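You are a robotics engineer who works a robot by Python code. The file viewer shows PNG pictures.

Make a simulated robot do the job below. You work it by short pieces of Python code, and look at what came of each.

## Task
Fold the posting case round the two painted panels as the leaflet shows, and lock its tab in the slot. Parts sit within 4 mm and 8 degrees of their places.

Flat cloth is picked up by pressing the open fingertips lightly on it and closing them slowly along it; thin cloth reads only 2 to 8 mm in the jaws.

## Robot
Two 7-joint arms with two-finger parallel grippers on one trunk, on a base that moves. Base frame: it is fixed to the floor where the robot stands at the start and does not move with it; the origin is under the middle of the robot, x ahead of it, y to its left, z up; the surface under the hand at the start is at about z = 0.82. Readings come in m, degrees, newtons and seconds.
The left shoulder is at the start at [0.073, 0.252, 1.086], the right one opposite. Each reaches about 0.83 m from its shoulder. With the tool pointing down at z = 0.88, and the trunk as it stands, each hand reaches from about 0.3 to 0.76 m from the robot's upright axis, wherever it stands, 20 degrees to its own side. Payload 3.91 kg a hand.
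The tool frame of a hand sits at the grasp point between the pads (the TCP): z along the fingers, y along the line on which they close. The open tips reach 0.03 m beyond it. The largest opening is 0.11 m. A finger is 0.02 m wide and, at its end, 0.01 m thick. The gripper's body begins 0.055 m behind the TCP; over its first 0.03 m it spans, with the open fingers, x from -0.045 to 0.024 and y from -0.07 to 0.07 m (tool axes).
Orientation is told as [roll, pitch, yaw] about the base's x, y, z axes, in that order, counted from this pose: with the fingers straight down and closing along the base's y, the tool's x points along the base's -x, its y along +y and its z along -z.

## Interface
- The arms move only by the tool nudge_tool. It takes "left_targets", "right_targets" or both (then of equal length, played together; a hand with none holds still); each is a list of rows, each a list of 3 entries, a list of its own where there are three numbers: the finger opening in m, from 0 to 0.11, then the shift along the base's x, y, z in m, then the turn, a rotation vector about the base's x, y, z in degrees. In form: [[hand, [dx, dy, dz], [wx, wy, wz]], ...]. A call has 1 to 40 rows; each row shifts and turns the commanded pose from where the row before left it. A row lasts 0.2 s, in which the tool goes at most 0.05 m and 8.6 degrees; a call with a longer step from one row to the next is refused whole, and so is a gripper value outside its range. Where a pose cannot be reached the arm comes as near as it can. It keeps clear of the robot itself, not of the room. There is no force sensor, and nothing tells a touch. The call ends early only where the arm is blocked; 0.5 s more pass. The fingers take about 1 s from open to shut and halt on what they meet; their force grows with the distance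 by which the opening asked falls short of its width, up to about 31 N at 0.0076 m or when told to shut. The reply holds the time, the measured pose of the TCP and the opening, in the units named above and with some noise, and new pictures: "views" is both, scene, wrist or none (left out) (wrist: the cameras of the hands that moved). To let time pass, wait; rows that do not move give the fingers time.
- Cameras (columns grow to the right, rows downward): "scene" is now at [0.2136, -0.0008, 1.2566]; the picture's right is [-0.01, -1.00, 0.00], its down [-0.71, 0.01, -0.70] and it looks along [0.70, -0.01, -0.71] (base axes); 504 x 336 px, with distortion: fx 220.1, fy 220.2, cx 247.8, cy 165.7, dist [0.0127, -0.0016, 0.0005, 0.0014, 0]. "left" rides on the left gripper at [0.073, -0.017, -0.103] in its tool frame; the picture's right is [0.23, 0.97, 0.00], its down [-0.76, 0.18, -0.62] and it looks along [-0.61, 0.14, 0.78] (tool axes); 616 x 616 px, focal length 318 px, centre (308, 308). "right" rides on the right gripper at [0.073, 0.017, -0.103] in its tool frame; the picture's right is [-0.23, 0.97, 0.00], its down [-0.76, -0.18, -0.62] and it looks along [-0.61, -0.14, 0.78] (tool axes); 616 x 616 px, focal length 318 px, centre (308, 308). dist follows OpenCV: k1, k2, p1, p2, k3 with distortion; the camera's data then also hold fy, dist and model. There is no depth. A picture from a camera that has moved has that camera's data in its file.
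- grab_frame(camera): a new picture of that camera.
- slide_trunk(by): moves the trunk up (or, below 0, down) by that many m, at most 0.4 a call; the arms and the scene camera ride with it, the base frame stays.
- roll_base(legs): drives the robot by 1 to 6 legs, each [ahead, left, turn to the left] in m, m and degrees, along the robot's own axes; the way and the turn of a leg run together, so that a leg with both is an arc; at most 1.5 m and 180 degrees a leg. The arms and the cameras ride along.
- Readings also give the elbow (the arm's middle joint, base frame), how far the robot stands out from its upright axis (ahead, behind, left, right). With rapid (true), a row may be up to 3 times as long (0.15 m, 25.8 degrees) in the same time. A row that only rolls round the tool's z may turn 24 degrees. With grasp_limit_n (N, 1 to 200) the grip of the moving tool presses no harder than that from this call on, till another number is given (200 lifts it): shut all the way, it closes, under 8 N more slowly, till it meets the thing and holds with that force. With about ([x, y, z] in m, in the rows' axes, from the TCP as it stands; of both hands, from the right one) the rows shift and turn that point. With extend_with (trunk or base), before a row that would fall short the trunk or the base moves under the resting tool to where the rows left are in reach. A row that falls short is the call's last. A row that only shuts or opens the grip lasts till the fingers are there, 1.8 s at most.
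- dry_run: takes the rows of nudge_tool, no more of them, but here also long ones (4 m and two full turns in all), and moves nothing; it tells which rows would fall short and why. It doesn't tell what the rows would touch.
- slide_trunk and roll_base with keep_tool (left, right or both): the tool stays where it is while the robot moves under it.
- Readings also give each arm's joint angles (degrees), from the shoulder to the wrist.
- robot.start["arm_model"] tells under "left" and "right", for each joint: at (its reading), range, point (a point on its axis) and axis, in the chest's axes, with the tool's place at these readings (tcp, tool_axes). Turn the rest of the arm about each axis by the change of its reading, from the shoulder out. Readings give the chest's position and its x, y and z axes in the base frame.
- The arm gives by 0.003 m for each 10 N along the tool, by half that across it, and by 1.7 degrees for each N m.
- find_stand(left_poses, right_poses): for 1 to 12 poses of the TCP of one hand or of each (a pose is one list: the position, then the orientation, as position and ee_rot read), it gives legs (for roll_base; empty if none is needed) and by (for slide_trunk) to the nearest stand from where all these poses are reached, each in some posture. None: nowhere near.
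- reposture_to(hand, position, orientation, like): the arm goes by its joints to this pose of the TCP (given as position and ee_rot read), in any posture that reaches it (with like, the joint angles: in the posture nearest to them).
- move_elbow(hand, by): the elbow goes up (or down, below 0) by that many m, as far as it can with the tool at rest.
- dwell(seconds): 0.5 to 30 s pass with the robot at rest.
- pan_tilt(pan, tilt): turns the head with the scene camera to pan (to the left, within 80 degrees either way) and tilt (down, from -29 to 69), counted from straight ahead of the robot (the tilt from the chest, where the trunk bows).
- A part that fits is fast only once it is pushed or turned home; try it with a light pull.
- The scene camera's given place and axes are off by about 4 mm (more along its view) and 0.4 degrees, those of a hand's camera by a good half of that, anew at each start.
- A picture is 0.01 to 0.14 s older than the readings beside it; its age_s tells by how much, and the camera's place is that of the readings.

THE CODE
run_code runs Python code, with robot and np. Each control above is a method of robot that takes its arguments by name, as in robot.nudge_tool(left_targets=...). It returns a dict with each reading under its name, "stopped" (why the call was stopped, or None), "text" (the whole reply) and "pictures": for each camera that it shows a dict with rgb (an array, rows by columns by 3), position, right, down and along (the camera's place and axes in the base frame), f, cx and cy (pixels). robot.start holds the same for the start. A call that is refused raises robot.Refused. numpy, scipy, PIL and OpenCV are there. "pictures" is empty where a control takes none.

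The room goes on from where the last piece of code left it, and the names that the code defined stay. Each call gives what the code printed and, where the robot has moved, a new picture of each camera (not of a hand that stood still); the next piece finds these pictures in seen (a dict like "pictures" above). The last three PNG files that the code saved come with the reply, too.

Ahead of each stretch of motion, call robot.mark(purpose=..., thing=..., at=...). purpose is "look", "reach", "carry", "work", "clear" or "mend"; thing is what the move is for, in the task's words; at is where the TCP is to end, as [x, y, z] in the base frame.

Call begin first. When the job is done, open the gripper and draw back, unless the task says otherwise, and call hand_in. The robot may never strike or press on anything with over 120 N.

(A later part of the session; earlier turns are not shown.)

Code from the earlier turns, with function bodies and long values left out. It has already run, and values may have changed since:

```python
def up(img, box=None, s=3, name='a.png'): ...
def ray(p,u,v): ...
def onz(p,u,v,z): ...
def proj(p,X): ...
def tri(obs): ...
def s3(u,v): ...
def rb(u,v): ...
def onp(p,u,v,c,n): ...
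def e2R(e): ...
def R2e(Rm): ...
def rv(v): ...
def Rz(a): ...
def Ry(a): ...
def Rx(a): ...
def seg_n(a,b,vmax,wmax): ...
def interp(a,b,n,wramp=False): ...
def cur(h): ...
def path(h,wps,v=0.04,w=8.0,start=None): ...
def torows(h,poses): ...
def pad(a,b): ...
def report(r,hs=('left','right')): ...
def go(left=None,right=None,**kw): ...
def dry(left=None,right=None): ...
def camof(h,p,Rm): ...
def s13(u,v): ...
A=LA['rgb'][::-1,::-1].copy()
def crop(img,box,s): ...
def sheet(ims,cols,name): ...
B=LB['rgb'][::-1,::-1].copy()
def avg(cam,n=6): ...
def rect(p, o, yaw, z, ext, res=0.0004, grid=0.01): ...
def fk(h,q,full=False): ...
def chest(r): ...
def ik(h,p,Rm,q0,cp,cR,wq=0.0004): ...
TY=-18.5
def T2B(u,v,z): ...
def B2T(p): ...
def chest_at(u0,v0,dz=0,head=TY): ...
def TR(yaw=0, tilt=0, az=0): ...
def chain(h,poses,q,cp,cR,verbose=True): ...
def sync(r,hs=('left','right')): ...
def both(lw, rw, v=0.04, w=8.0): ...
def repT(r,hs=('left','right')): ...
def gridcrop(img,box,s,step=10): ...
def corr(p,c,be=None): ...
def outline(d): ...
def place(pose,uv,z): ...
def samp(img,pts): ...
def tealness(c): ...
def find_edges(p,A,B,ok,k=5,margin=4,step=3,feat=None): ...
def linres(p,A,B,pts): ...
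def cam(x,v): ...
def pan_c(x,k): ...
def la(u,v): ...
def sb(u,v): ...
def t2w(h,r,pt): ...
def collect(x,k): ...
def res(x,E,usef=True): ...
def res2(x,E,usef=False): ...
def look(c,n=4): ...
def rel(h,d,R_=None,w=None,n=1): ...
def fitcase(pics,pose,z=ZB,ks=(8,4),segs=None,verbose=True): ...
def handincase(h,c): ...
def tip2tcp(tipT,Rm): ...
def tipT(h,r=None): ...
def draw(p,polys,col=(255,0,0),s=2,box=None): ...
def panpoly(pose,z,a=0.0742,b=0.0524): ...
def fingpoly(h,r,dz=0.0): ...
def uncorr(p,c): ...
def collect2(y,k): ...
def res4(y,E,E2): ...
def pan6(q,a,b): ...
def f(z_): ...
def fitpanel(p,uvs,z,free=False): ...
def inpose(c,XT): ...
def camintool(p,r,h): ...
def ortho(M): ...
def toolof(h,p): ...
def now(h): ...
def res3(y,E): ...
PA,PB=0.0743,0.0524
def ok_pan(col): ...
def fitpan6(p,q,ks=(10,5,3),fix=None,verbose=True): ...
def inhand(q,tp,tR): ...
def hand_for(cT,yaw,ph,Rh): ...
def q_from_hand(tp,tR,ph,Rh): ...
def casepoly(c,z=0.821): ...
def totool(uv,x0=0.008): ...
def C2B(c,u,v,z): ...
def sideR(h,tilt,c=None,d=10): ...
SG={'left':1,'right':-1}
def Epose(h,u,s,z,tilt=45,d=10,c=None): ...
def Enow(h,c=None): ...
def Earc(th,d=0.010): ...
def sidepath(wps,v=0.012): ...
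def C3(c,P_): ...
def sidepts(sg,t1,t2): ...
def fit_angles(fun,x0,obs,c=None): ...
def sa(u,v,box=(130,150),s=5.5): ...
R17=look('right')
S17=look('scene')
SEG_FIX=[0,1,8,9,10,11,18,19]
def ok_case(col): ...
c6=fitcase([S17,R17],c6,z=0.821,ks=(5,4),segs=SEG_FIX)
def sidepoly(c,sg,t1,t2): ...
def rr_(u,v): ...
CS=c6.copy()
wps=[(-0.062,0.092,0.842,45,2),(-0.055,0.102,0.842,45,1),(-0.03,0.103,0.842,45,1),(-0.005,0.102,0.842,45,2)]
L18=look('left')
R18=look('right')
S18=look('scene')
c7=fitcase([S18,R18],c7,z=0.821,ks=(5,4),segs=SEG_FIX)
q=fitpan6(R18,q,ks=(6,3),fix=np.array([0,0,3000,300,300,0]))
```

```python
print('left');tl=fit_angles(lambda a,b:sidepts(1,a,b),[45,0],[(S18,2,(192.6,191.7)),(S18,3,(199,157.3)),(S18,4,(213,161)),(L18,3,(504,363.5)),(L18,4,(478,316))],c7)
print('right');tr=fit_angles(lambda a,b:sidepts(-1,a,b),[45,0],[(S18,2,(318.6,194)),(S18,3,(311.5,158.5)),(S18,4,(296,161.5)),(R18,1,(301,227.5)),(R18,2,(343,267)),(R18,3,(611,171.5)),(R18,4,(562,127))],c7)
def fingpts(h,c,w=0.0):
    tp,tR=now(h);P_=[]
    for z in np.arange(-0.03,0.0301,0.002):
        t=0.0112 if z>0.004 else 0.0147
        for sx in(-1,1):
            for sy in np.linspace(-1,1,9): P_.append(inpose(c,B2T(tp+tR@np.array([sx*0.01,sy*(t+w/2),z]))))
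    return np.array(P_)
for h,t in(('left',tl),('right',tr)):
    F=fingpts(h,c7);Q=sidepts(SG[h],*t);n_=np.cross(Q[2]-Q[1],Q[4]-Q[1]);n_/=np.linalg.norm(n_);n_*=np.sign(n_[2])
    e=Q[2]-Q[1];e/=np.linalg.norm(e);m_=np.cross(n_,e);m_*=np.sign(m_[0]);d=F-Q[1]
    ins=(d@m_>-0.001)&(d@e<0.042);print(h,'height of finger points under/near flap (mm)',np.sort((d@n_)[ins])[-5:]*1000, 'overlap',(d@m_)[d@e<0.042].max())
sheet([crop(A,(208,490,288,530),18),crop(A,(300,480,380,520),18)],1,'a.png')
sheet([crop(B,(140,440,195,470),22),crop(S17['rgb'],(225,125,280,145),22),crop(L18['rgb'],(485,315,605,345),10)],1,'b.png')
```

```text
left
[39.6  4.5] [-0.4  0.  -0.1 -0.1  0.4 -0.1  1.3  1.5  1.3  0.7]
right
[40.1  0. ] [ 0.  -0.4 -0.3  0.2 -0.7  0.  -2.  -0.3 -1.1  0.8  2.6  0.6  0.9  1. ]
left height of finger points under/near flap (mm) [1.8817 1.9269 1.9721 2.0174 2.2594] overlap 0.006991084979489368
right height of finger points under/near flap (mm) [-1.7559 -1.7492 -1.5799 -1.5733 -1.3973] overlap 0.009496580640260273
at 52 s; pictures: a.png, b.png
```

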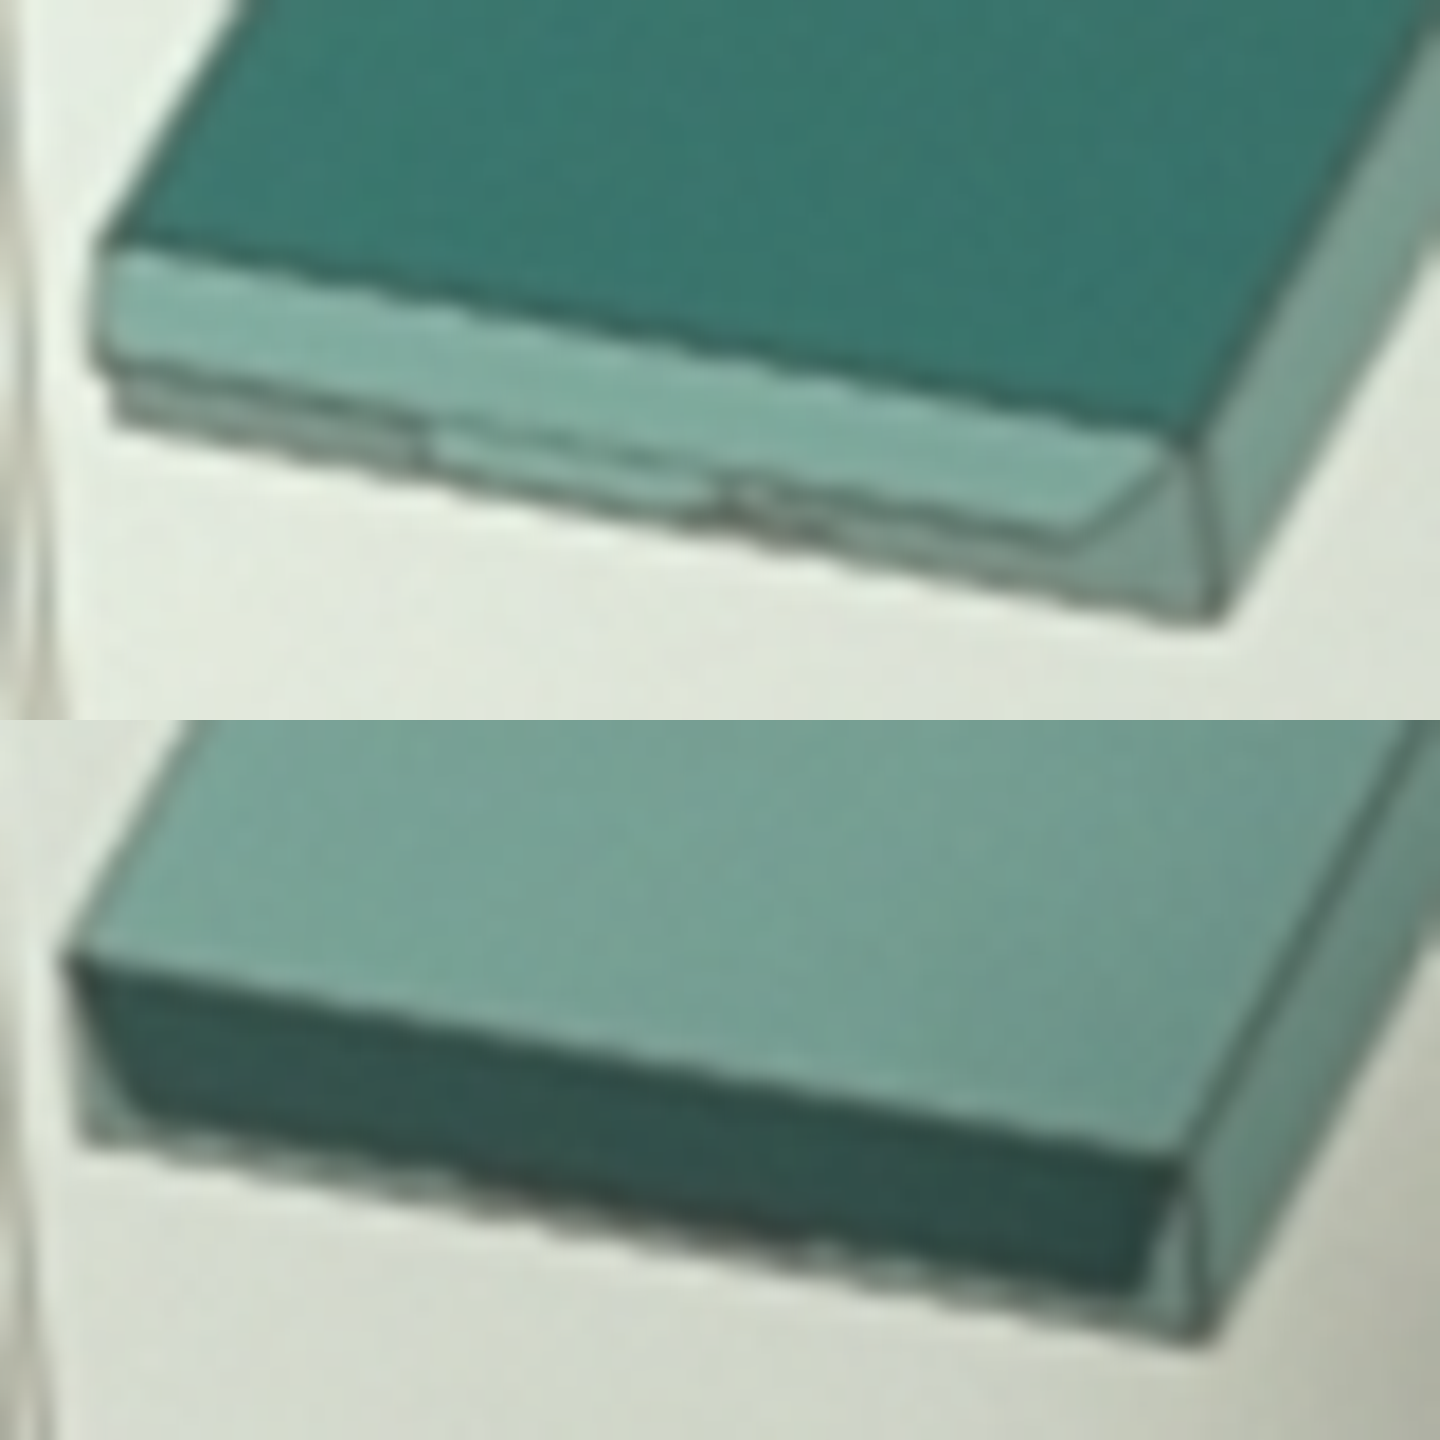

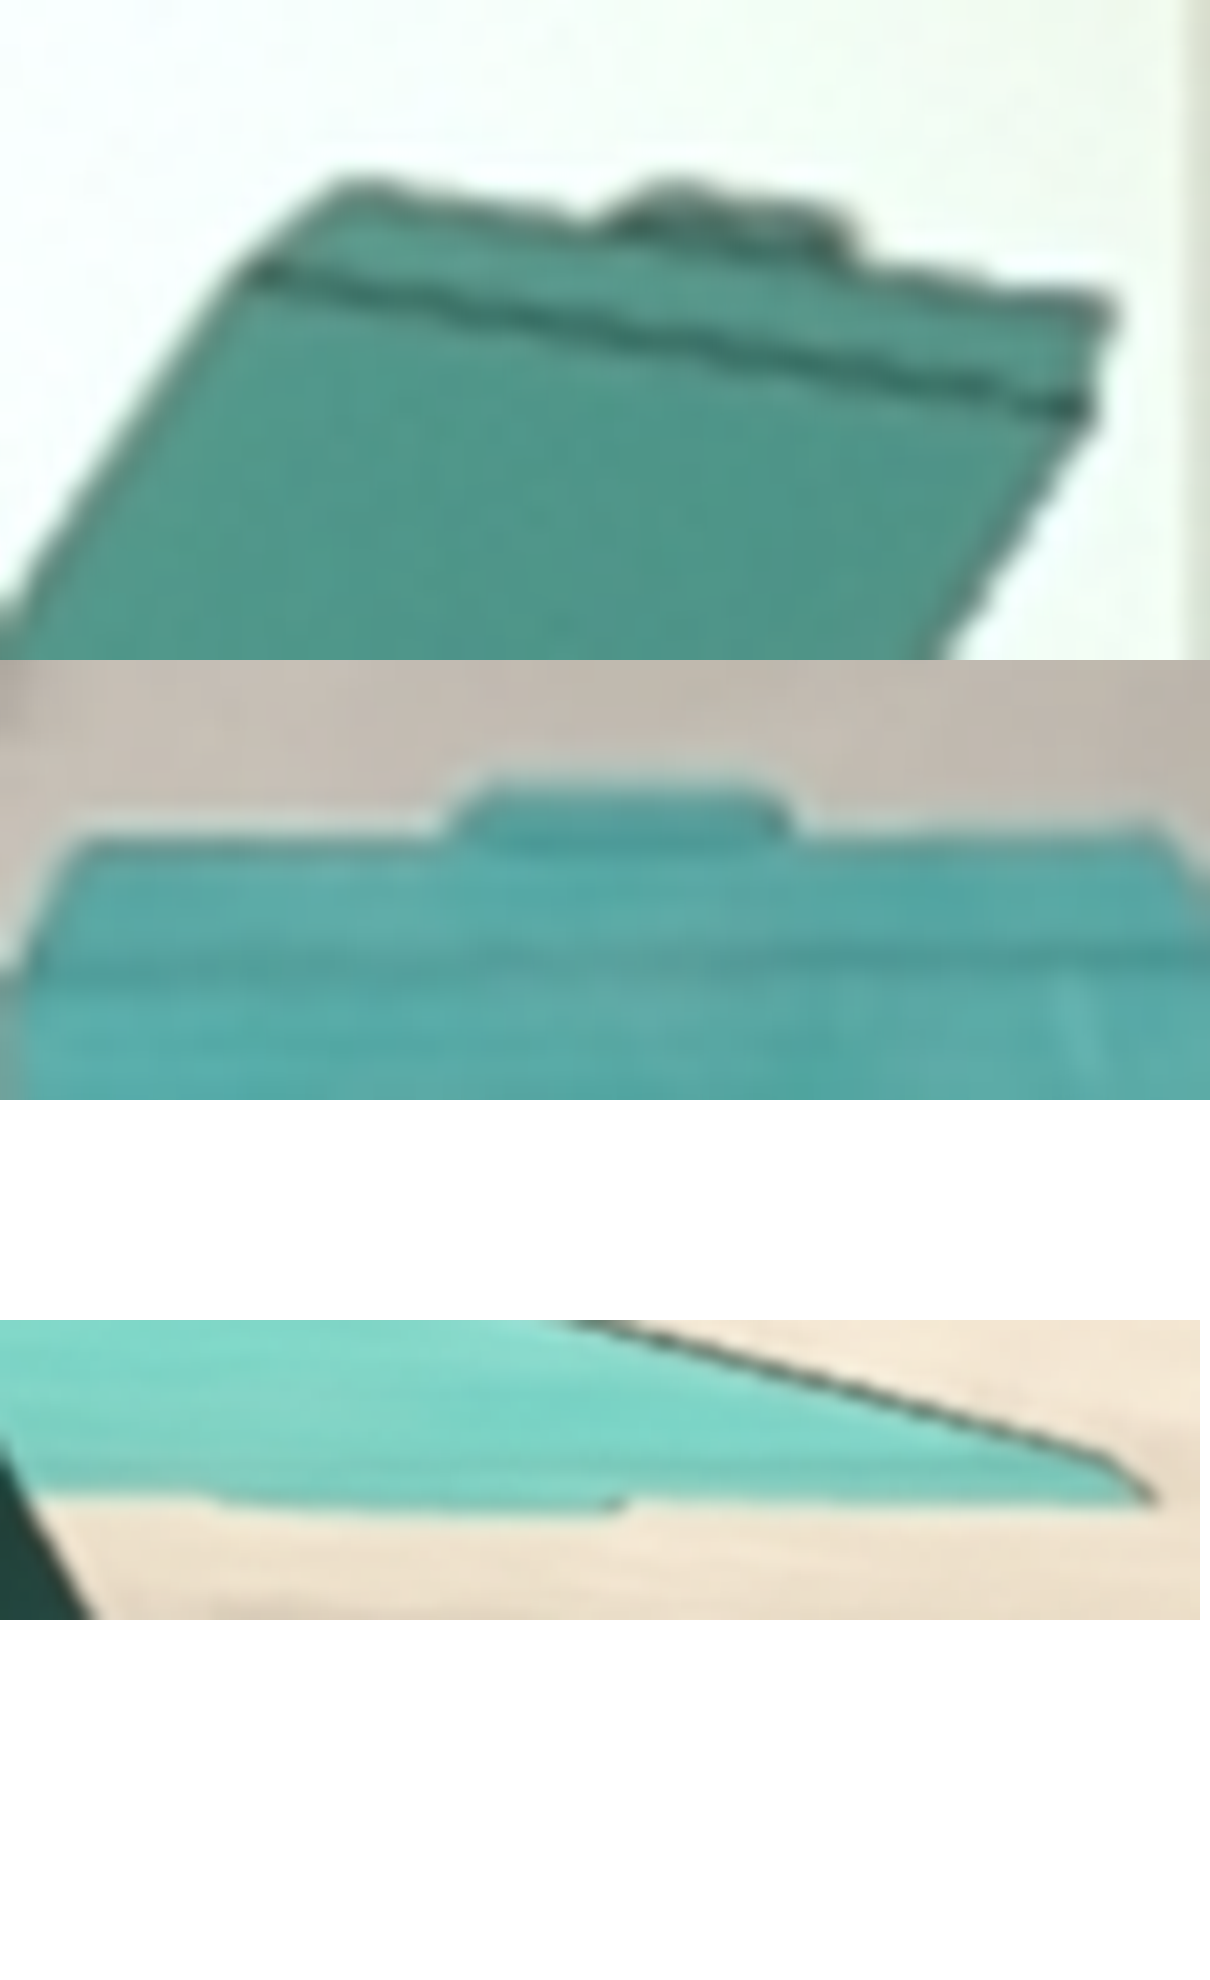

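```python
CS=c7.copy()
robot.mark(purpose="mend",thing="side walls of the posting case",at=list(Epose('left',-0.06,0.15,0.842)[0]))
pl=interp(cur('left'),Epose('left',-0.061,0.150,0.841),4);pr=interp(cur('right'),Epose('right',-0.058,0.150,0.841),4)
r=go(pl,pr)
L19=look('left');R19=look('right');S19=look('scene')
c8=fitcase([S19,R19],CS,z=0.821,ks=(5,4),segs=SEG_FIX)
gridcrop(S19['rgb'],(180,140,330,240),10,5).save('a.png')
```

```text
left p [0.5283 0.1803 0.8557] err mm [1.3 0.8 0.6] rot [0.3, -45.0, -99.4] err [-0.  -0.2 -0.1] w 0.0002 q [93.7, 66.6, -78.8, 126.3, 95.2, -44.4, -31.5] elb [0.4564, 0.6042, 1.0234]
right p [ 0.4139 -0.1587  0.8553] err mm [ 0.5 -1.1  0.2] rot [-0.3, 45.1, -119.2] err [0.2 0.1 0.1] w 0.0 q [89.9, 70.9, -74.8, 126.0, -81.0, 45.0, -36.2] elb [0.0886, -0.432, 1.0282]
t 53.7 stopped None chest [0.1298, 0.1381, 1.0997]
case [0.5072 0.1589] -0.51 n 10 cost 0.43
at 54 s; pictures: scene, right, left, a.png
```

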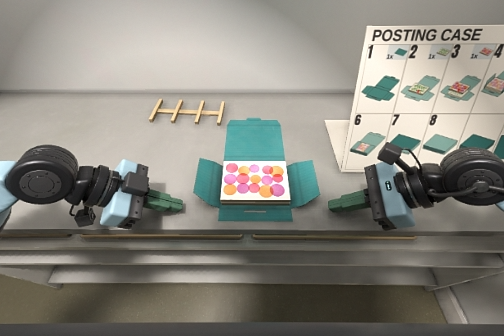

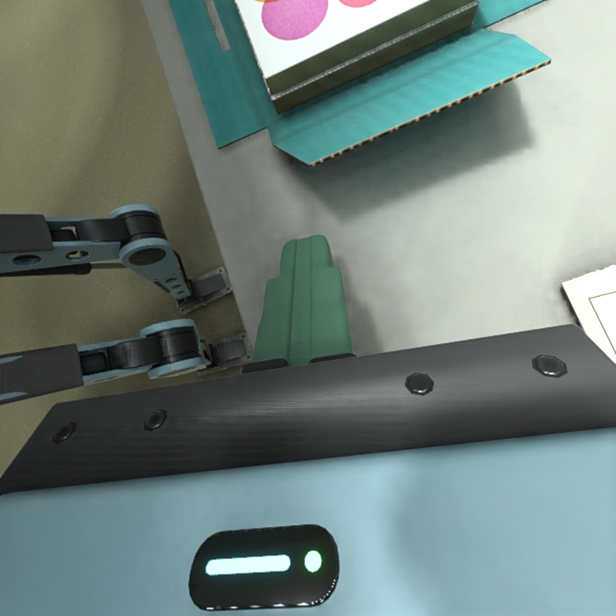

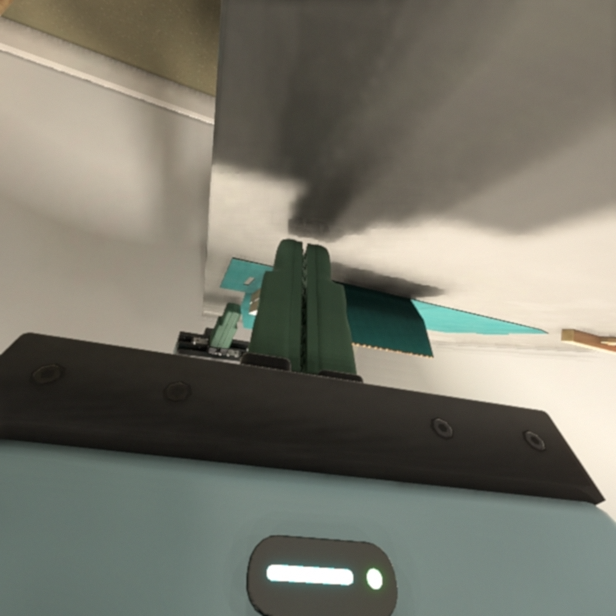

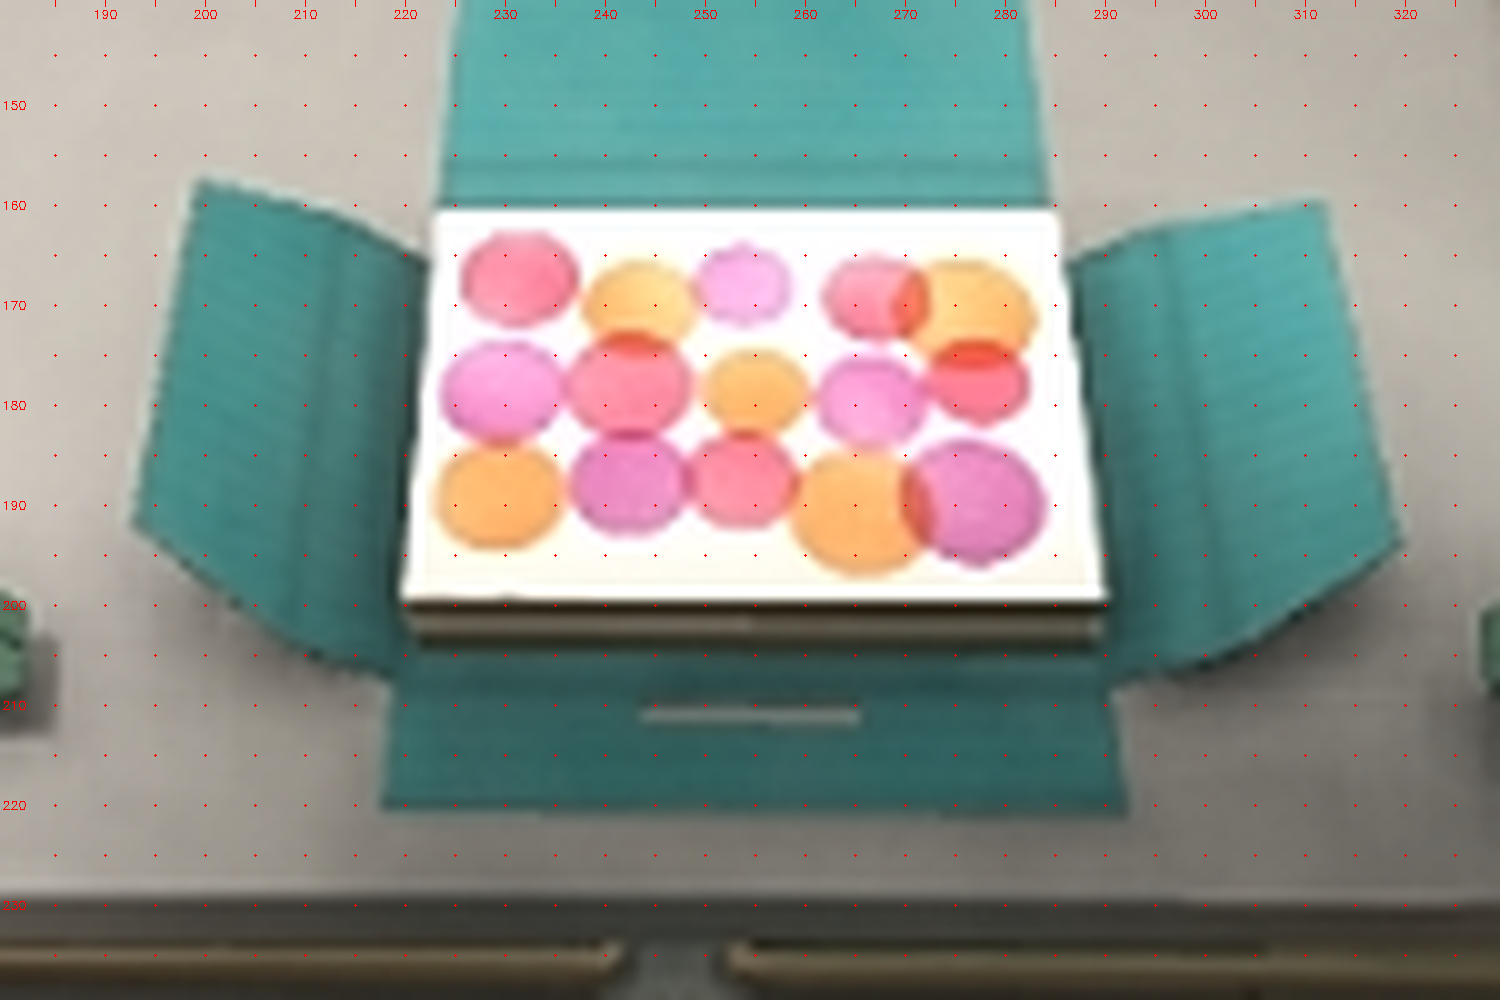

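```python
CS=np.array([0.5071,0.1589,np.radians(-0.5)])
print('leaflet',B2T(onz(R19,563,283,0.821)))
BIAS={'left':np.zeros(3),'right':Rz(TY)@np.array([0.0007,-0.0005,0])}
U1=-0.025
wps=[(U1,0.148,0.839,45,0,2),(U1,0.118,0.839,45,0,2),(U1,0.104,0.8395,45,0,1),(U1,0.0979,0.8435,45,0,1),(U1,0.093,0.8455,45,0,1),(U1,0.088,0.8458,45,0,1),(U1,0.083,0.845,45,0,1),(U1,0.0787,0.844,45,0,1),(U1,0.075,0.8435,45,0,1)]
robot.mark(purpose="work",thing="side walls of the posting case",at=list(Epose('left',U1,0.075,0.8435,45,0)[0]))
r=go(*sidepath(wps))
L20=look('left');R20=look('right');S20=look('scene')
c9=fitcase([S20,R20],CS,z=0.821,ks=(5,4),segs=SEG_FIX)
for h in('left','right'): print(h,Enow(h,c9))
draw(S20,sidepoly(c9,-1,96,0)+sidepoly(c9,1,96,0),s=10,box=(180,130,330,230)).save('a.png')
```

```text
leaflet [ 0.5474 -0.0486  0.821 ]
left p [0.5449 0.1029 0.8576] err mm [ 3.6  7.3 -0. ] rot [0.4, -44.2, -109.1] err [ 0.7 -0.5  0.2] w 0.0002 q [98.4, 50.1, -79.4, 113.7, 99.1, -51.5, -36.9] elb [0.5085, 0.5272, 1.0026]
right p [ 0.4727 -0.1046  0.8651] err mm [-0.8 -5.6  7.5] rot [0.4, 45.4, -109.1] err [ 0.3 -0.4 -0.4] w 0.0 q [95.6, 54.7, -75.7, 115.4, -78.7, 52.2, -39.5] elb [0.176, -0.4102, 1.0024]
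t 56.1 stopped None chest [0.1303, 0.1394, 1.098]
case [0.5088 0.1554] -0.71 n 5 cost 0.08
left (array([-0.0251,  0.0869,  0.8436]), array([-0.0258,  0.0867,  0.8431]))
right (array([-0.0259, -0.0765,  0.8492]), array([-0.0259, -0.0765,  0.8512]))
at 56 s; pictures: scene, right, left, a.png
```

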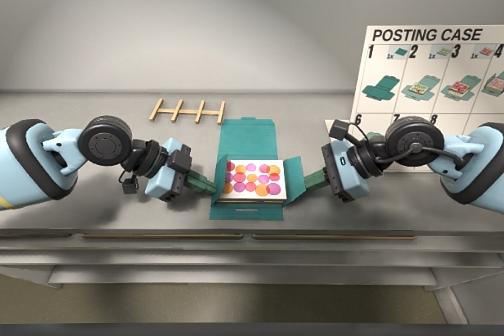

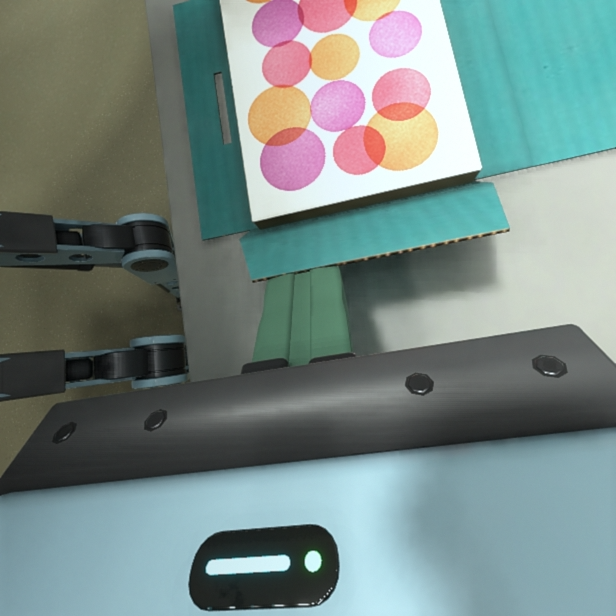

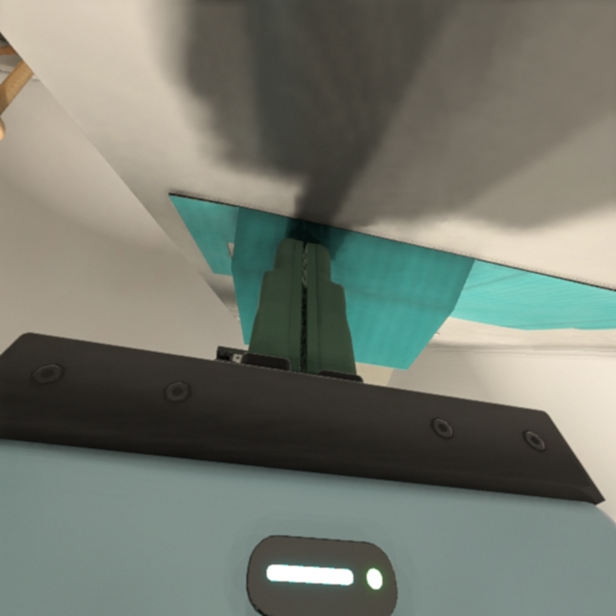

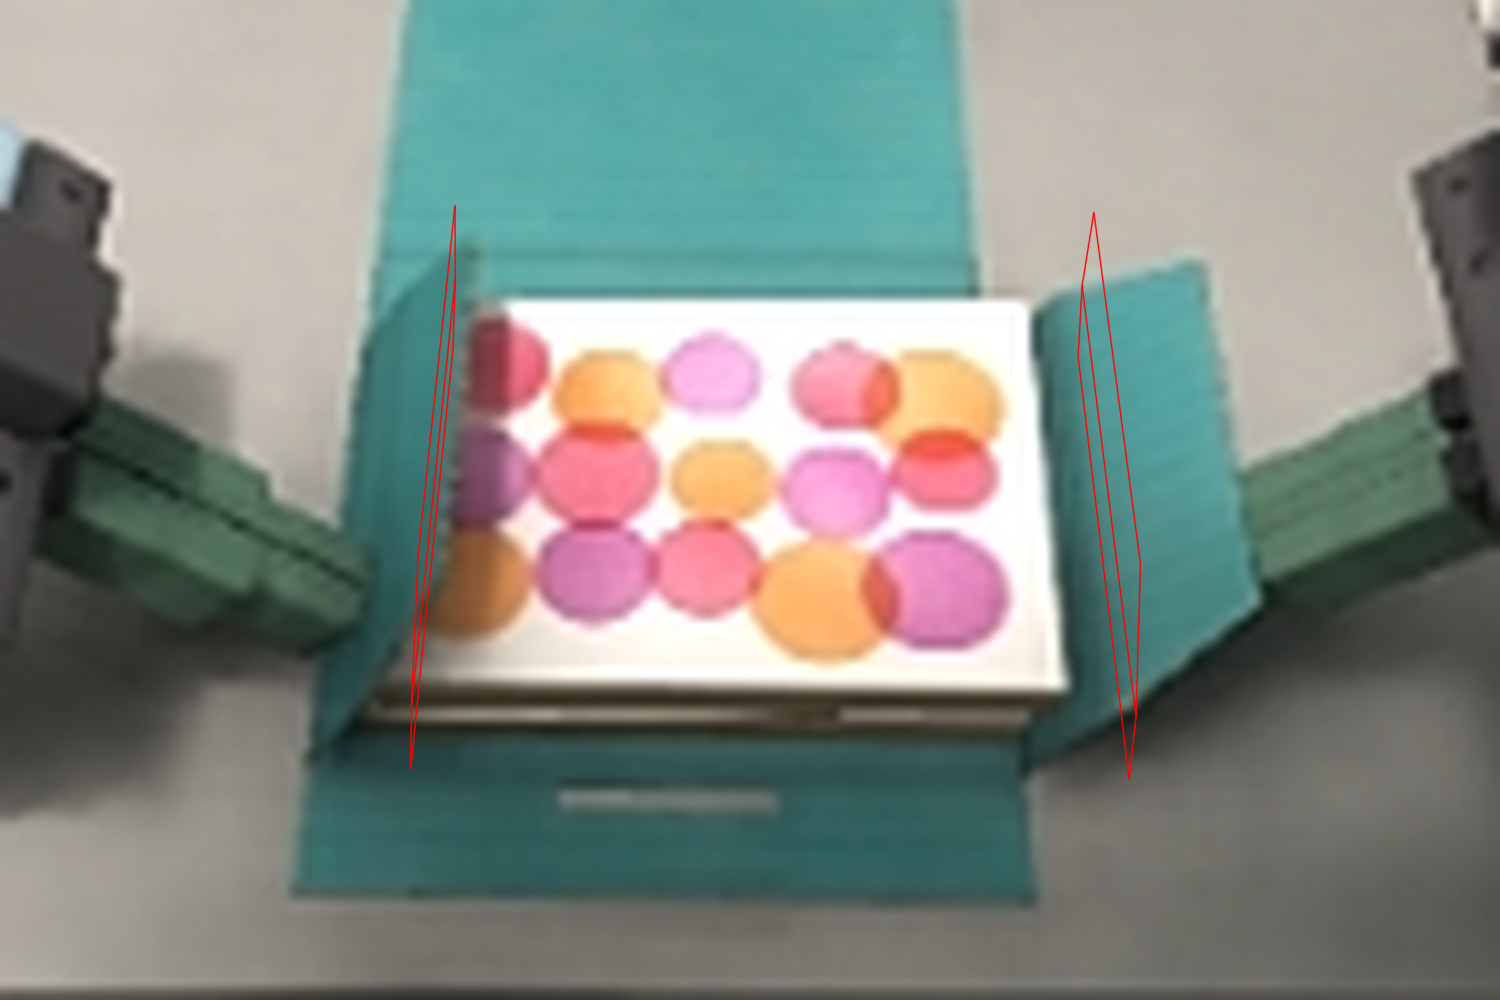

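```python
def sb2(u,v): return (180+(u+.5)/10-.5,130+(v+.5)/10-.5)
FL,FR=B2T(onz(S20,*sb2(293,896),0.821)),B2T(onz(S20,*sb2(1038,906),0.821));print(FL,FR)
gridcrop(R20['rgb'],(220,180,420,330),7).save('b.png')
robot.mark(purpose="mend",thing="side walls of the posting case",at=list(Epose('left',U1,0.17,0.842,45,0)[0]))
pl=[Epose('left',U1,s_,z_,45,0) for s_,z_ in[(0.080,0.8435),(0.086,0.844),(0.096,0.845),(0.110,0.845),(0.125,0.842),(0.145,0.841),(0.168,0.841)]]
pr=[Epose('right',U1,s_,z_,45,0) for s_,z_ in[(0.080,0.847),(0.086,0.850),(0.094,0.850),(0.104,0.848),(0.115,0.845),(0.127,0.842),(0.135,0.841)]]
r=go(pl,pr)
L21=look('left');R21=look('right');S21=look('scene')
gridcrop(S21['rgb'],(170,130,320,230),10,5).save('a.png')
```

```text
[0.4223 0.2562 0.821 ] [0.4205 0.1006 0.821 ]
left p [0.573  0.1834 0.8555] err mm [ 1.4 -0.1  0.4] rot [0.2, -45.1, -109.0] err [-0.1 -0.1  0.1] w 0.0002 q [95.1, 61.7, -75.8, 112.3, 110.3, -54.8, -53.4] elb [0.4711, 0.5852, 1.0135]
right p [ 0.4544 -0.1573  0.8561] err mm [ 0.4 -1.5  1. ] rot [0.0, 45.3, -109.1] err [ 0.3 -0.1 -0.1] w 0.0 q [94.0, 62.0, -75.0, 114.2, -71.6, 53.8, -50.2] elb [0.1395, -0.4247, 1.0119]
t 58.0 stopped None chest [0.1291, 0.1393, 1.0974]
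at 58 s; pictures: scene, right, left, b.png, a.png
```

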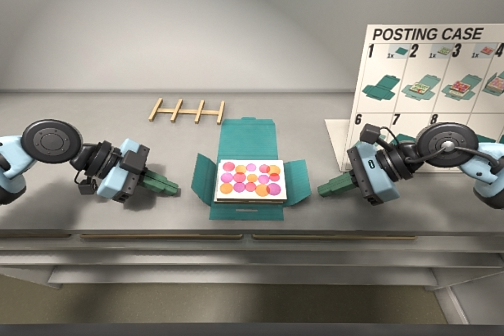

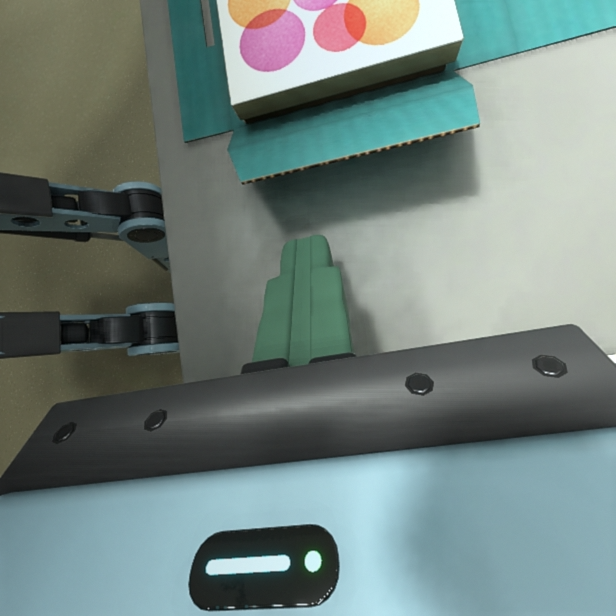

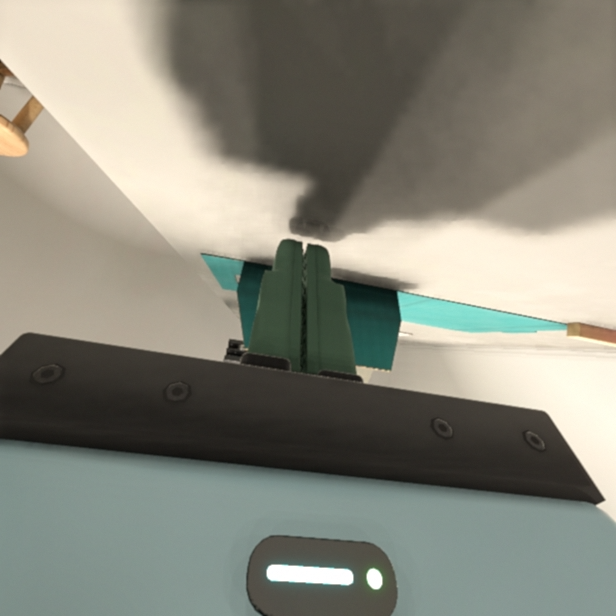

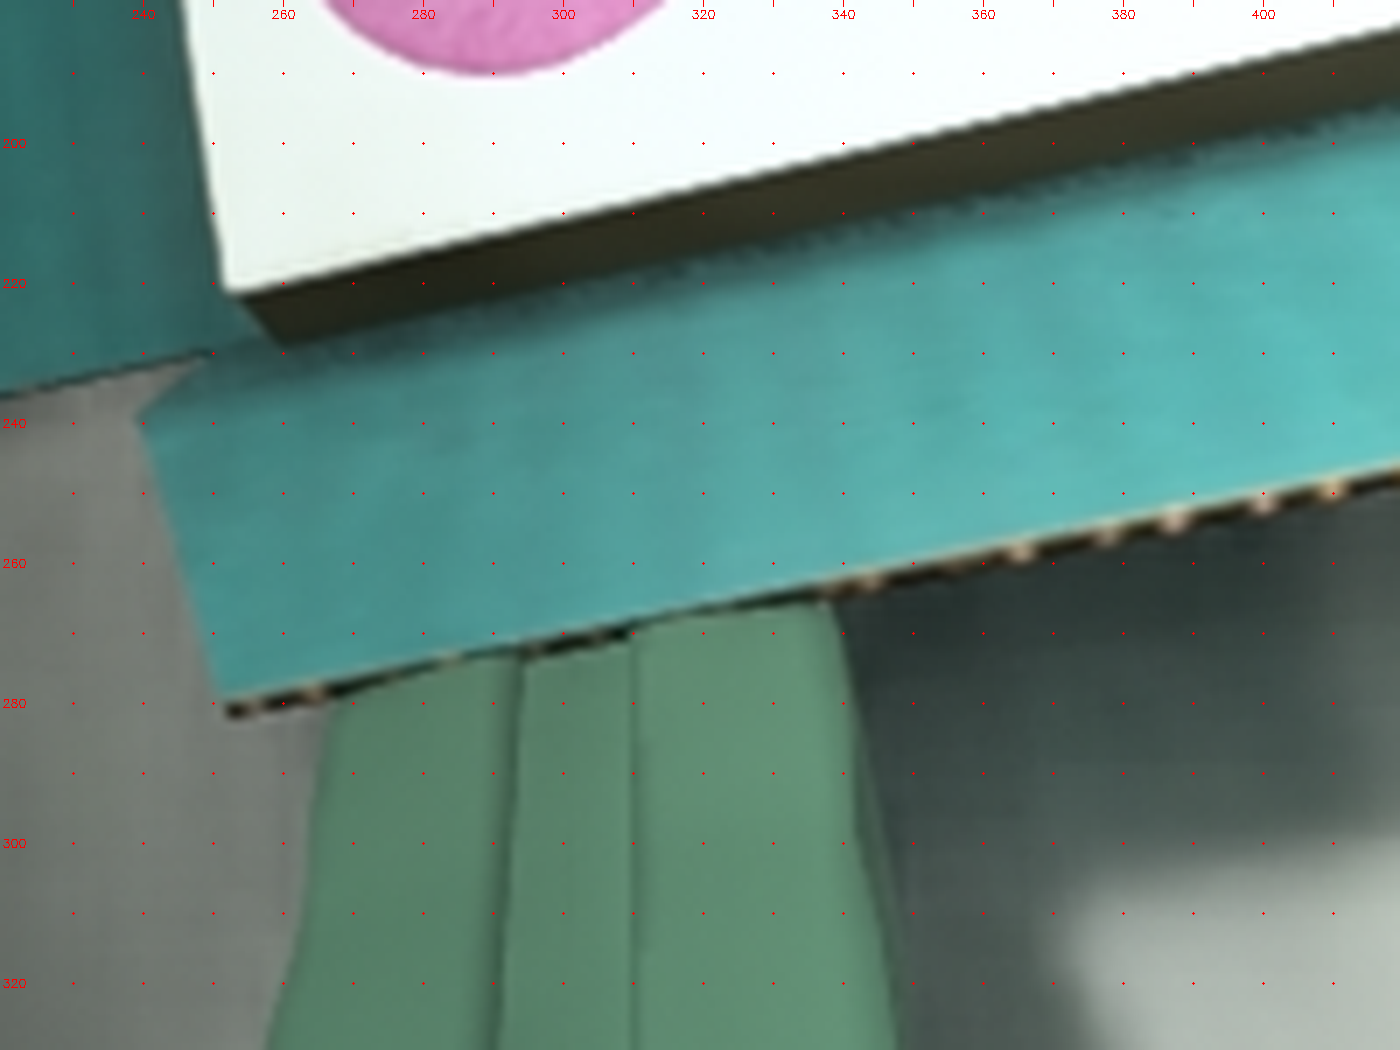

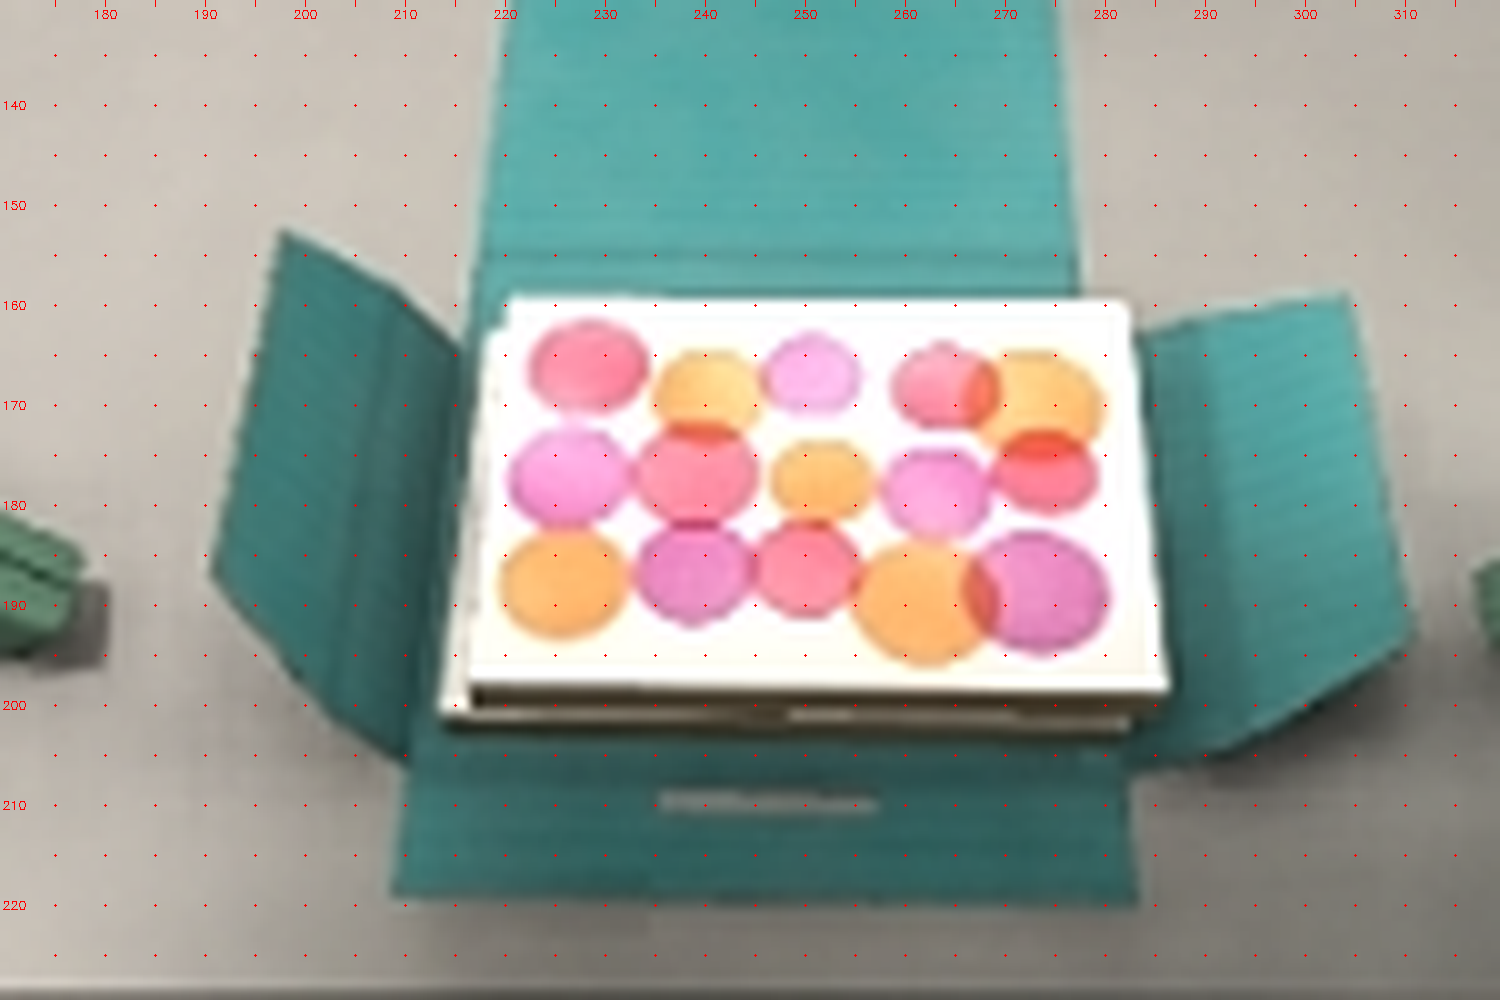

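```python
c10=fitcase([S21],[0.509,0.177,np.radians(-0.8)],z=0.821,ks=(4,3),segs=SEG_FIX)
c10=fitcase([S21,R21],c10,z=0.821,ks=(5,4),segs=SEG_FIX)
def cin(p,uv,z,c): return (inpose(c,B2T(onz(p,*uv,z)))[:2]*1000).round(1)
print('top',[cin(S21,uv,0.8455,c10) for uv in[(216.4,197.7),(286.3,198.5),(282,159.5),(220.6,159)]],[cin(R21,uv,0.8455,c10) for uv in[(230.5,106),(464,40)]])
print('low',[cin(S21,uv,0.8335,c10) for uv in[(213.3,201),(282.5,202.2),(218.2,162.5)]])
tl=fit_angles(lambda a,b:sidepts(1,a,b),[55,0],[(S21,1,(203,201.5)),(S21,2,(190.3,186.5)),(S21,3,(197.7,152.3)),(S21,4,(209,158.5)),(L21,3,(391,370.5)),(L21,4,(400.5,321))],c10)
tr=fit_angles(lambda a,b:sidepts(-1,a,b),[45,0],[(S21,2,(311,193.5)),(S21,3,(304,159)),(R21,1,(228,151)),(R21,2,(242,183)),(R21,3,(479,125.5)),(R21,4,(473,85))],c10)
c9=np.array([0.5088,0.1775,np.radians(-0.7)])
print('at jam');fit_angles(lambda a,b:sidepts(1,a,b),[110,0],[(S20,1,sb2(312,728)),(S20,2,sb2(437,580)),(S20,3,sb2(475,240)),(L20,3,(408,369)),(L20,4,(455,307))],c9)
fit_angles(lambda a,b:sidepts(-1,a,b),[55,0],[(R20,1,(239,239)),(R20,2,(252,280)),(R20,3,(510,231)),(R20,4,(495,183))],c9)
gridcrop(R21['rgb'],(160,0,500,200),4.3,10).save('a.png')
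```

```text
case [0.5092 0.1774] -0.11 n 6 cost 0.11
case [0.5086 0.1753] -1.23 n 10 cost 0.92
top [array([-50.1,  63.3]), array([-48.6, -83.1]), array([ 56.7, -81.6]), array([55., 65.])] [array([-49.6, -84.9]), array([ 55.3, -84. ])]
low [array([-51.5,  71.2]), array([-50.9, -76.5]), array([53.7, 71.9])]
[59.6  0.5] [-0.7 -0.6  0.1  0.4  0.2 -0.1  0.6 -0.5  0.7  0.6  1.   0.8]
[37.  -1.5] [ 0.6  0.7  1.4  0.3 -3.3 -1.3 -3.9  0.2 -0.3  0.9 -0.8  1.9]
at jam
[108.7  16.4] [ 2.2 -1.8 -0.2 -0.2 -0.6 -0.9 -4.1  1.6 -0.8  6.8]
[ 61.2 -17.2] [-1.7  0.4 -2.1  2.  -0.9 -1.  -2.6 -0. ]
at 58 s; pictures: a.png
```

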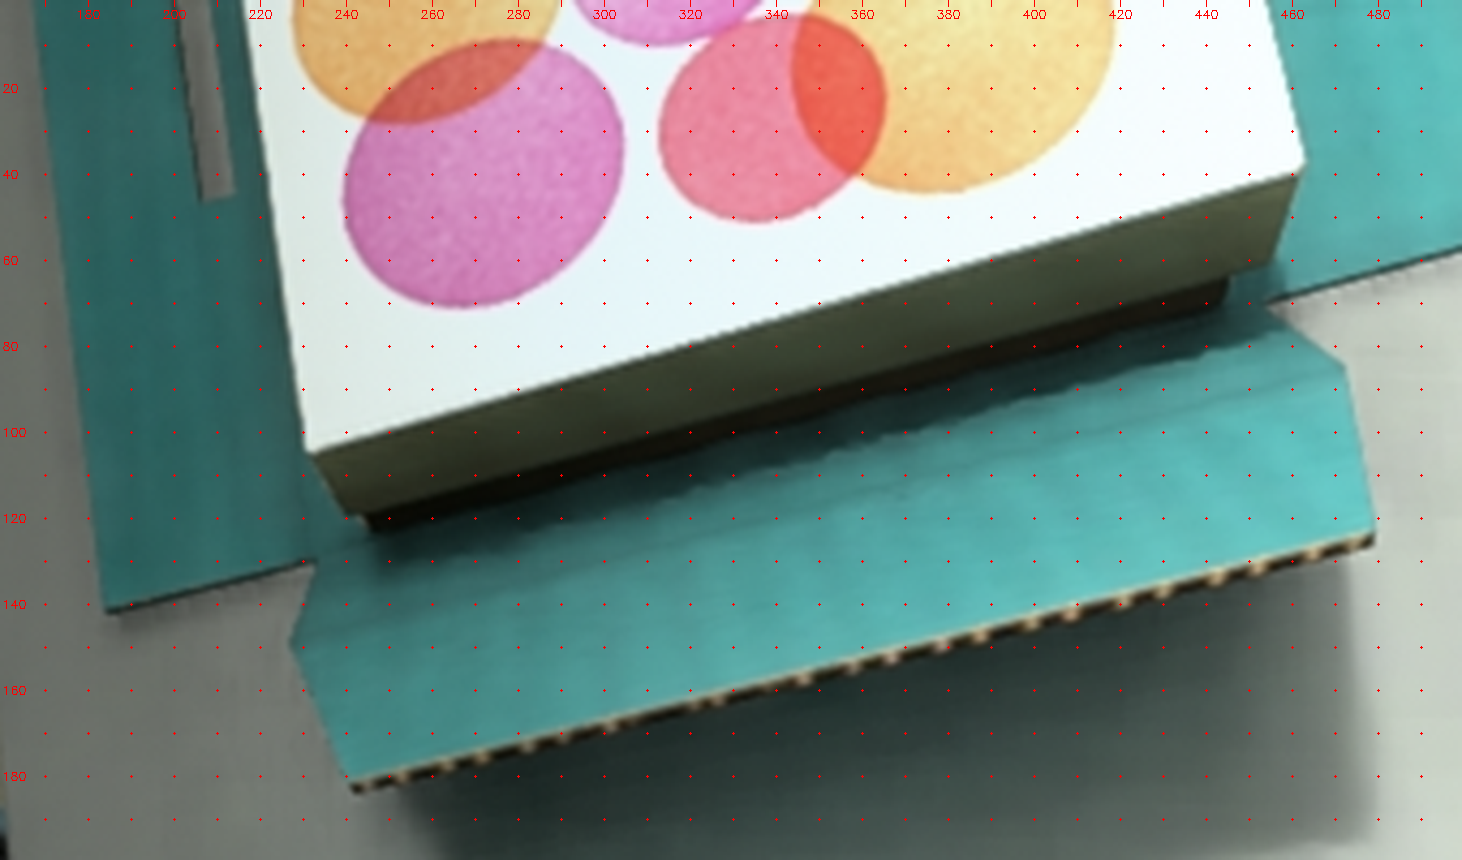

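```python
CS=np.array([0.5089,0.1765,np.radians(-0.7)])
qT=fitpan6(S21,[0.512,0.167,0.8455,0,0,np.radians(-90.5)],ks=(4,3),fix=np.array([0,0,3000,300,300,0]))
qT=fitpan6(R21,qT,ks=(8,3),fix=np.array([0,0,3000,300,300,0]))
yt=np.degrees(qT[5]);Rg=TR(yt,8,yt)
a=cur('left')
robot.mark(purpose="mend",thing="dot panel",at=list(tip2tcp([qT[0],qT[1],0.8375],Rg)))
ps=path('left',[(tip2tcp([0.495,0.325,0.875],TR(yt,37,yt)),TR(yt,37,yt),0.11,0.025),(tip2tcp([0.50,0.29,0.905],TR(yt,27,yt)),TR(yt,27,yt),0.11,0.03),(tip2tcp([qT[0],qT[1]+0.02,0.885],Rg),Rg,0.11),(tip2tcp([qT[0],qT[1],0.857],Rg),Rg,0.11,0.018)])
r=go(left=ps)
L22=look('left');tp,tR=now('left')
q22=fitpan6(L22,qT,ks=(8,4,3),fix=np.array([0,0,300,300,300,0]));c_=np.array([q22[0],q22[1],q22[5]]);print('tip in panel',inpose(c_,B2T(tp+0.03*tR[:,2])),R2e(tR)[2]-TY)
c11=fitcase([L22],CS,z=0.821,ks=(8,4),segs=SEG_FIX)
C_=pan6(q22,PA,PB);draw(L22,[p for i,p in enumerate(casepoly(c11)) if i in SEG_FIX+[20]]+[np.vstack([C_,C_[:1]])],s=2.4,box=(0,0,616,420)).save('a.png')
```

```text
pan [0.511  0.1675 0.8455] [  0.01   0.   -90.55] [6, 16, 8, 15] medres 0.11
pan [0.5107 0.166  0.8452] [  0.11   0.02 -90.74] [32, 76, 10] medres 0.06
left p [ 0.5391 -0.0018  0.8868] err mm [ 0.8 -1.1  0.1] rot [0.1, -8.1, -109.3] err [-0.1 -0.1 -0. ] w 0.1098 q [118.5, 16.6, -89.8, 95.6, 89.5, -82.0, -12.2] elb [0.5558, 0.3309, 1.0798]
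t 60.2 stopped None chest [0.13, 0.1383, 1.0988]
pan [0.5111 0.1659 0.8454] [  0.01   0.15 -90.46] [105, 101, 49, 90] medres 0.2
tip in panel [0.0013 0.0005 0.8564] -90.90737769099775
case [0.5084 0.1758] -0.62 n 3 cost 0.04
at 60 s; pictures: scene, left, a.png
```

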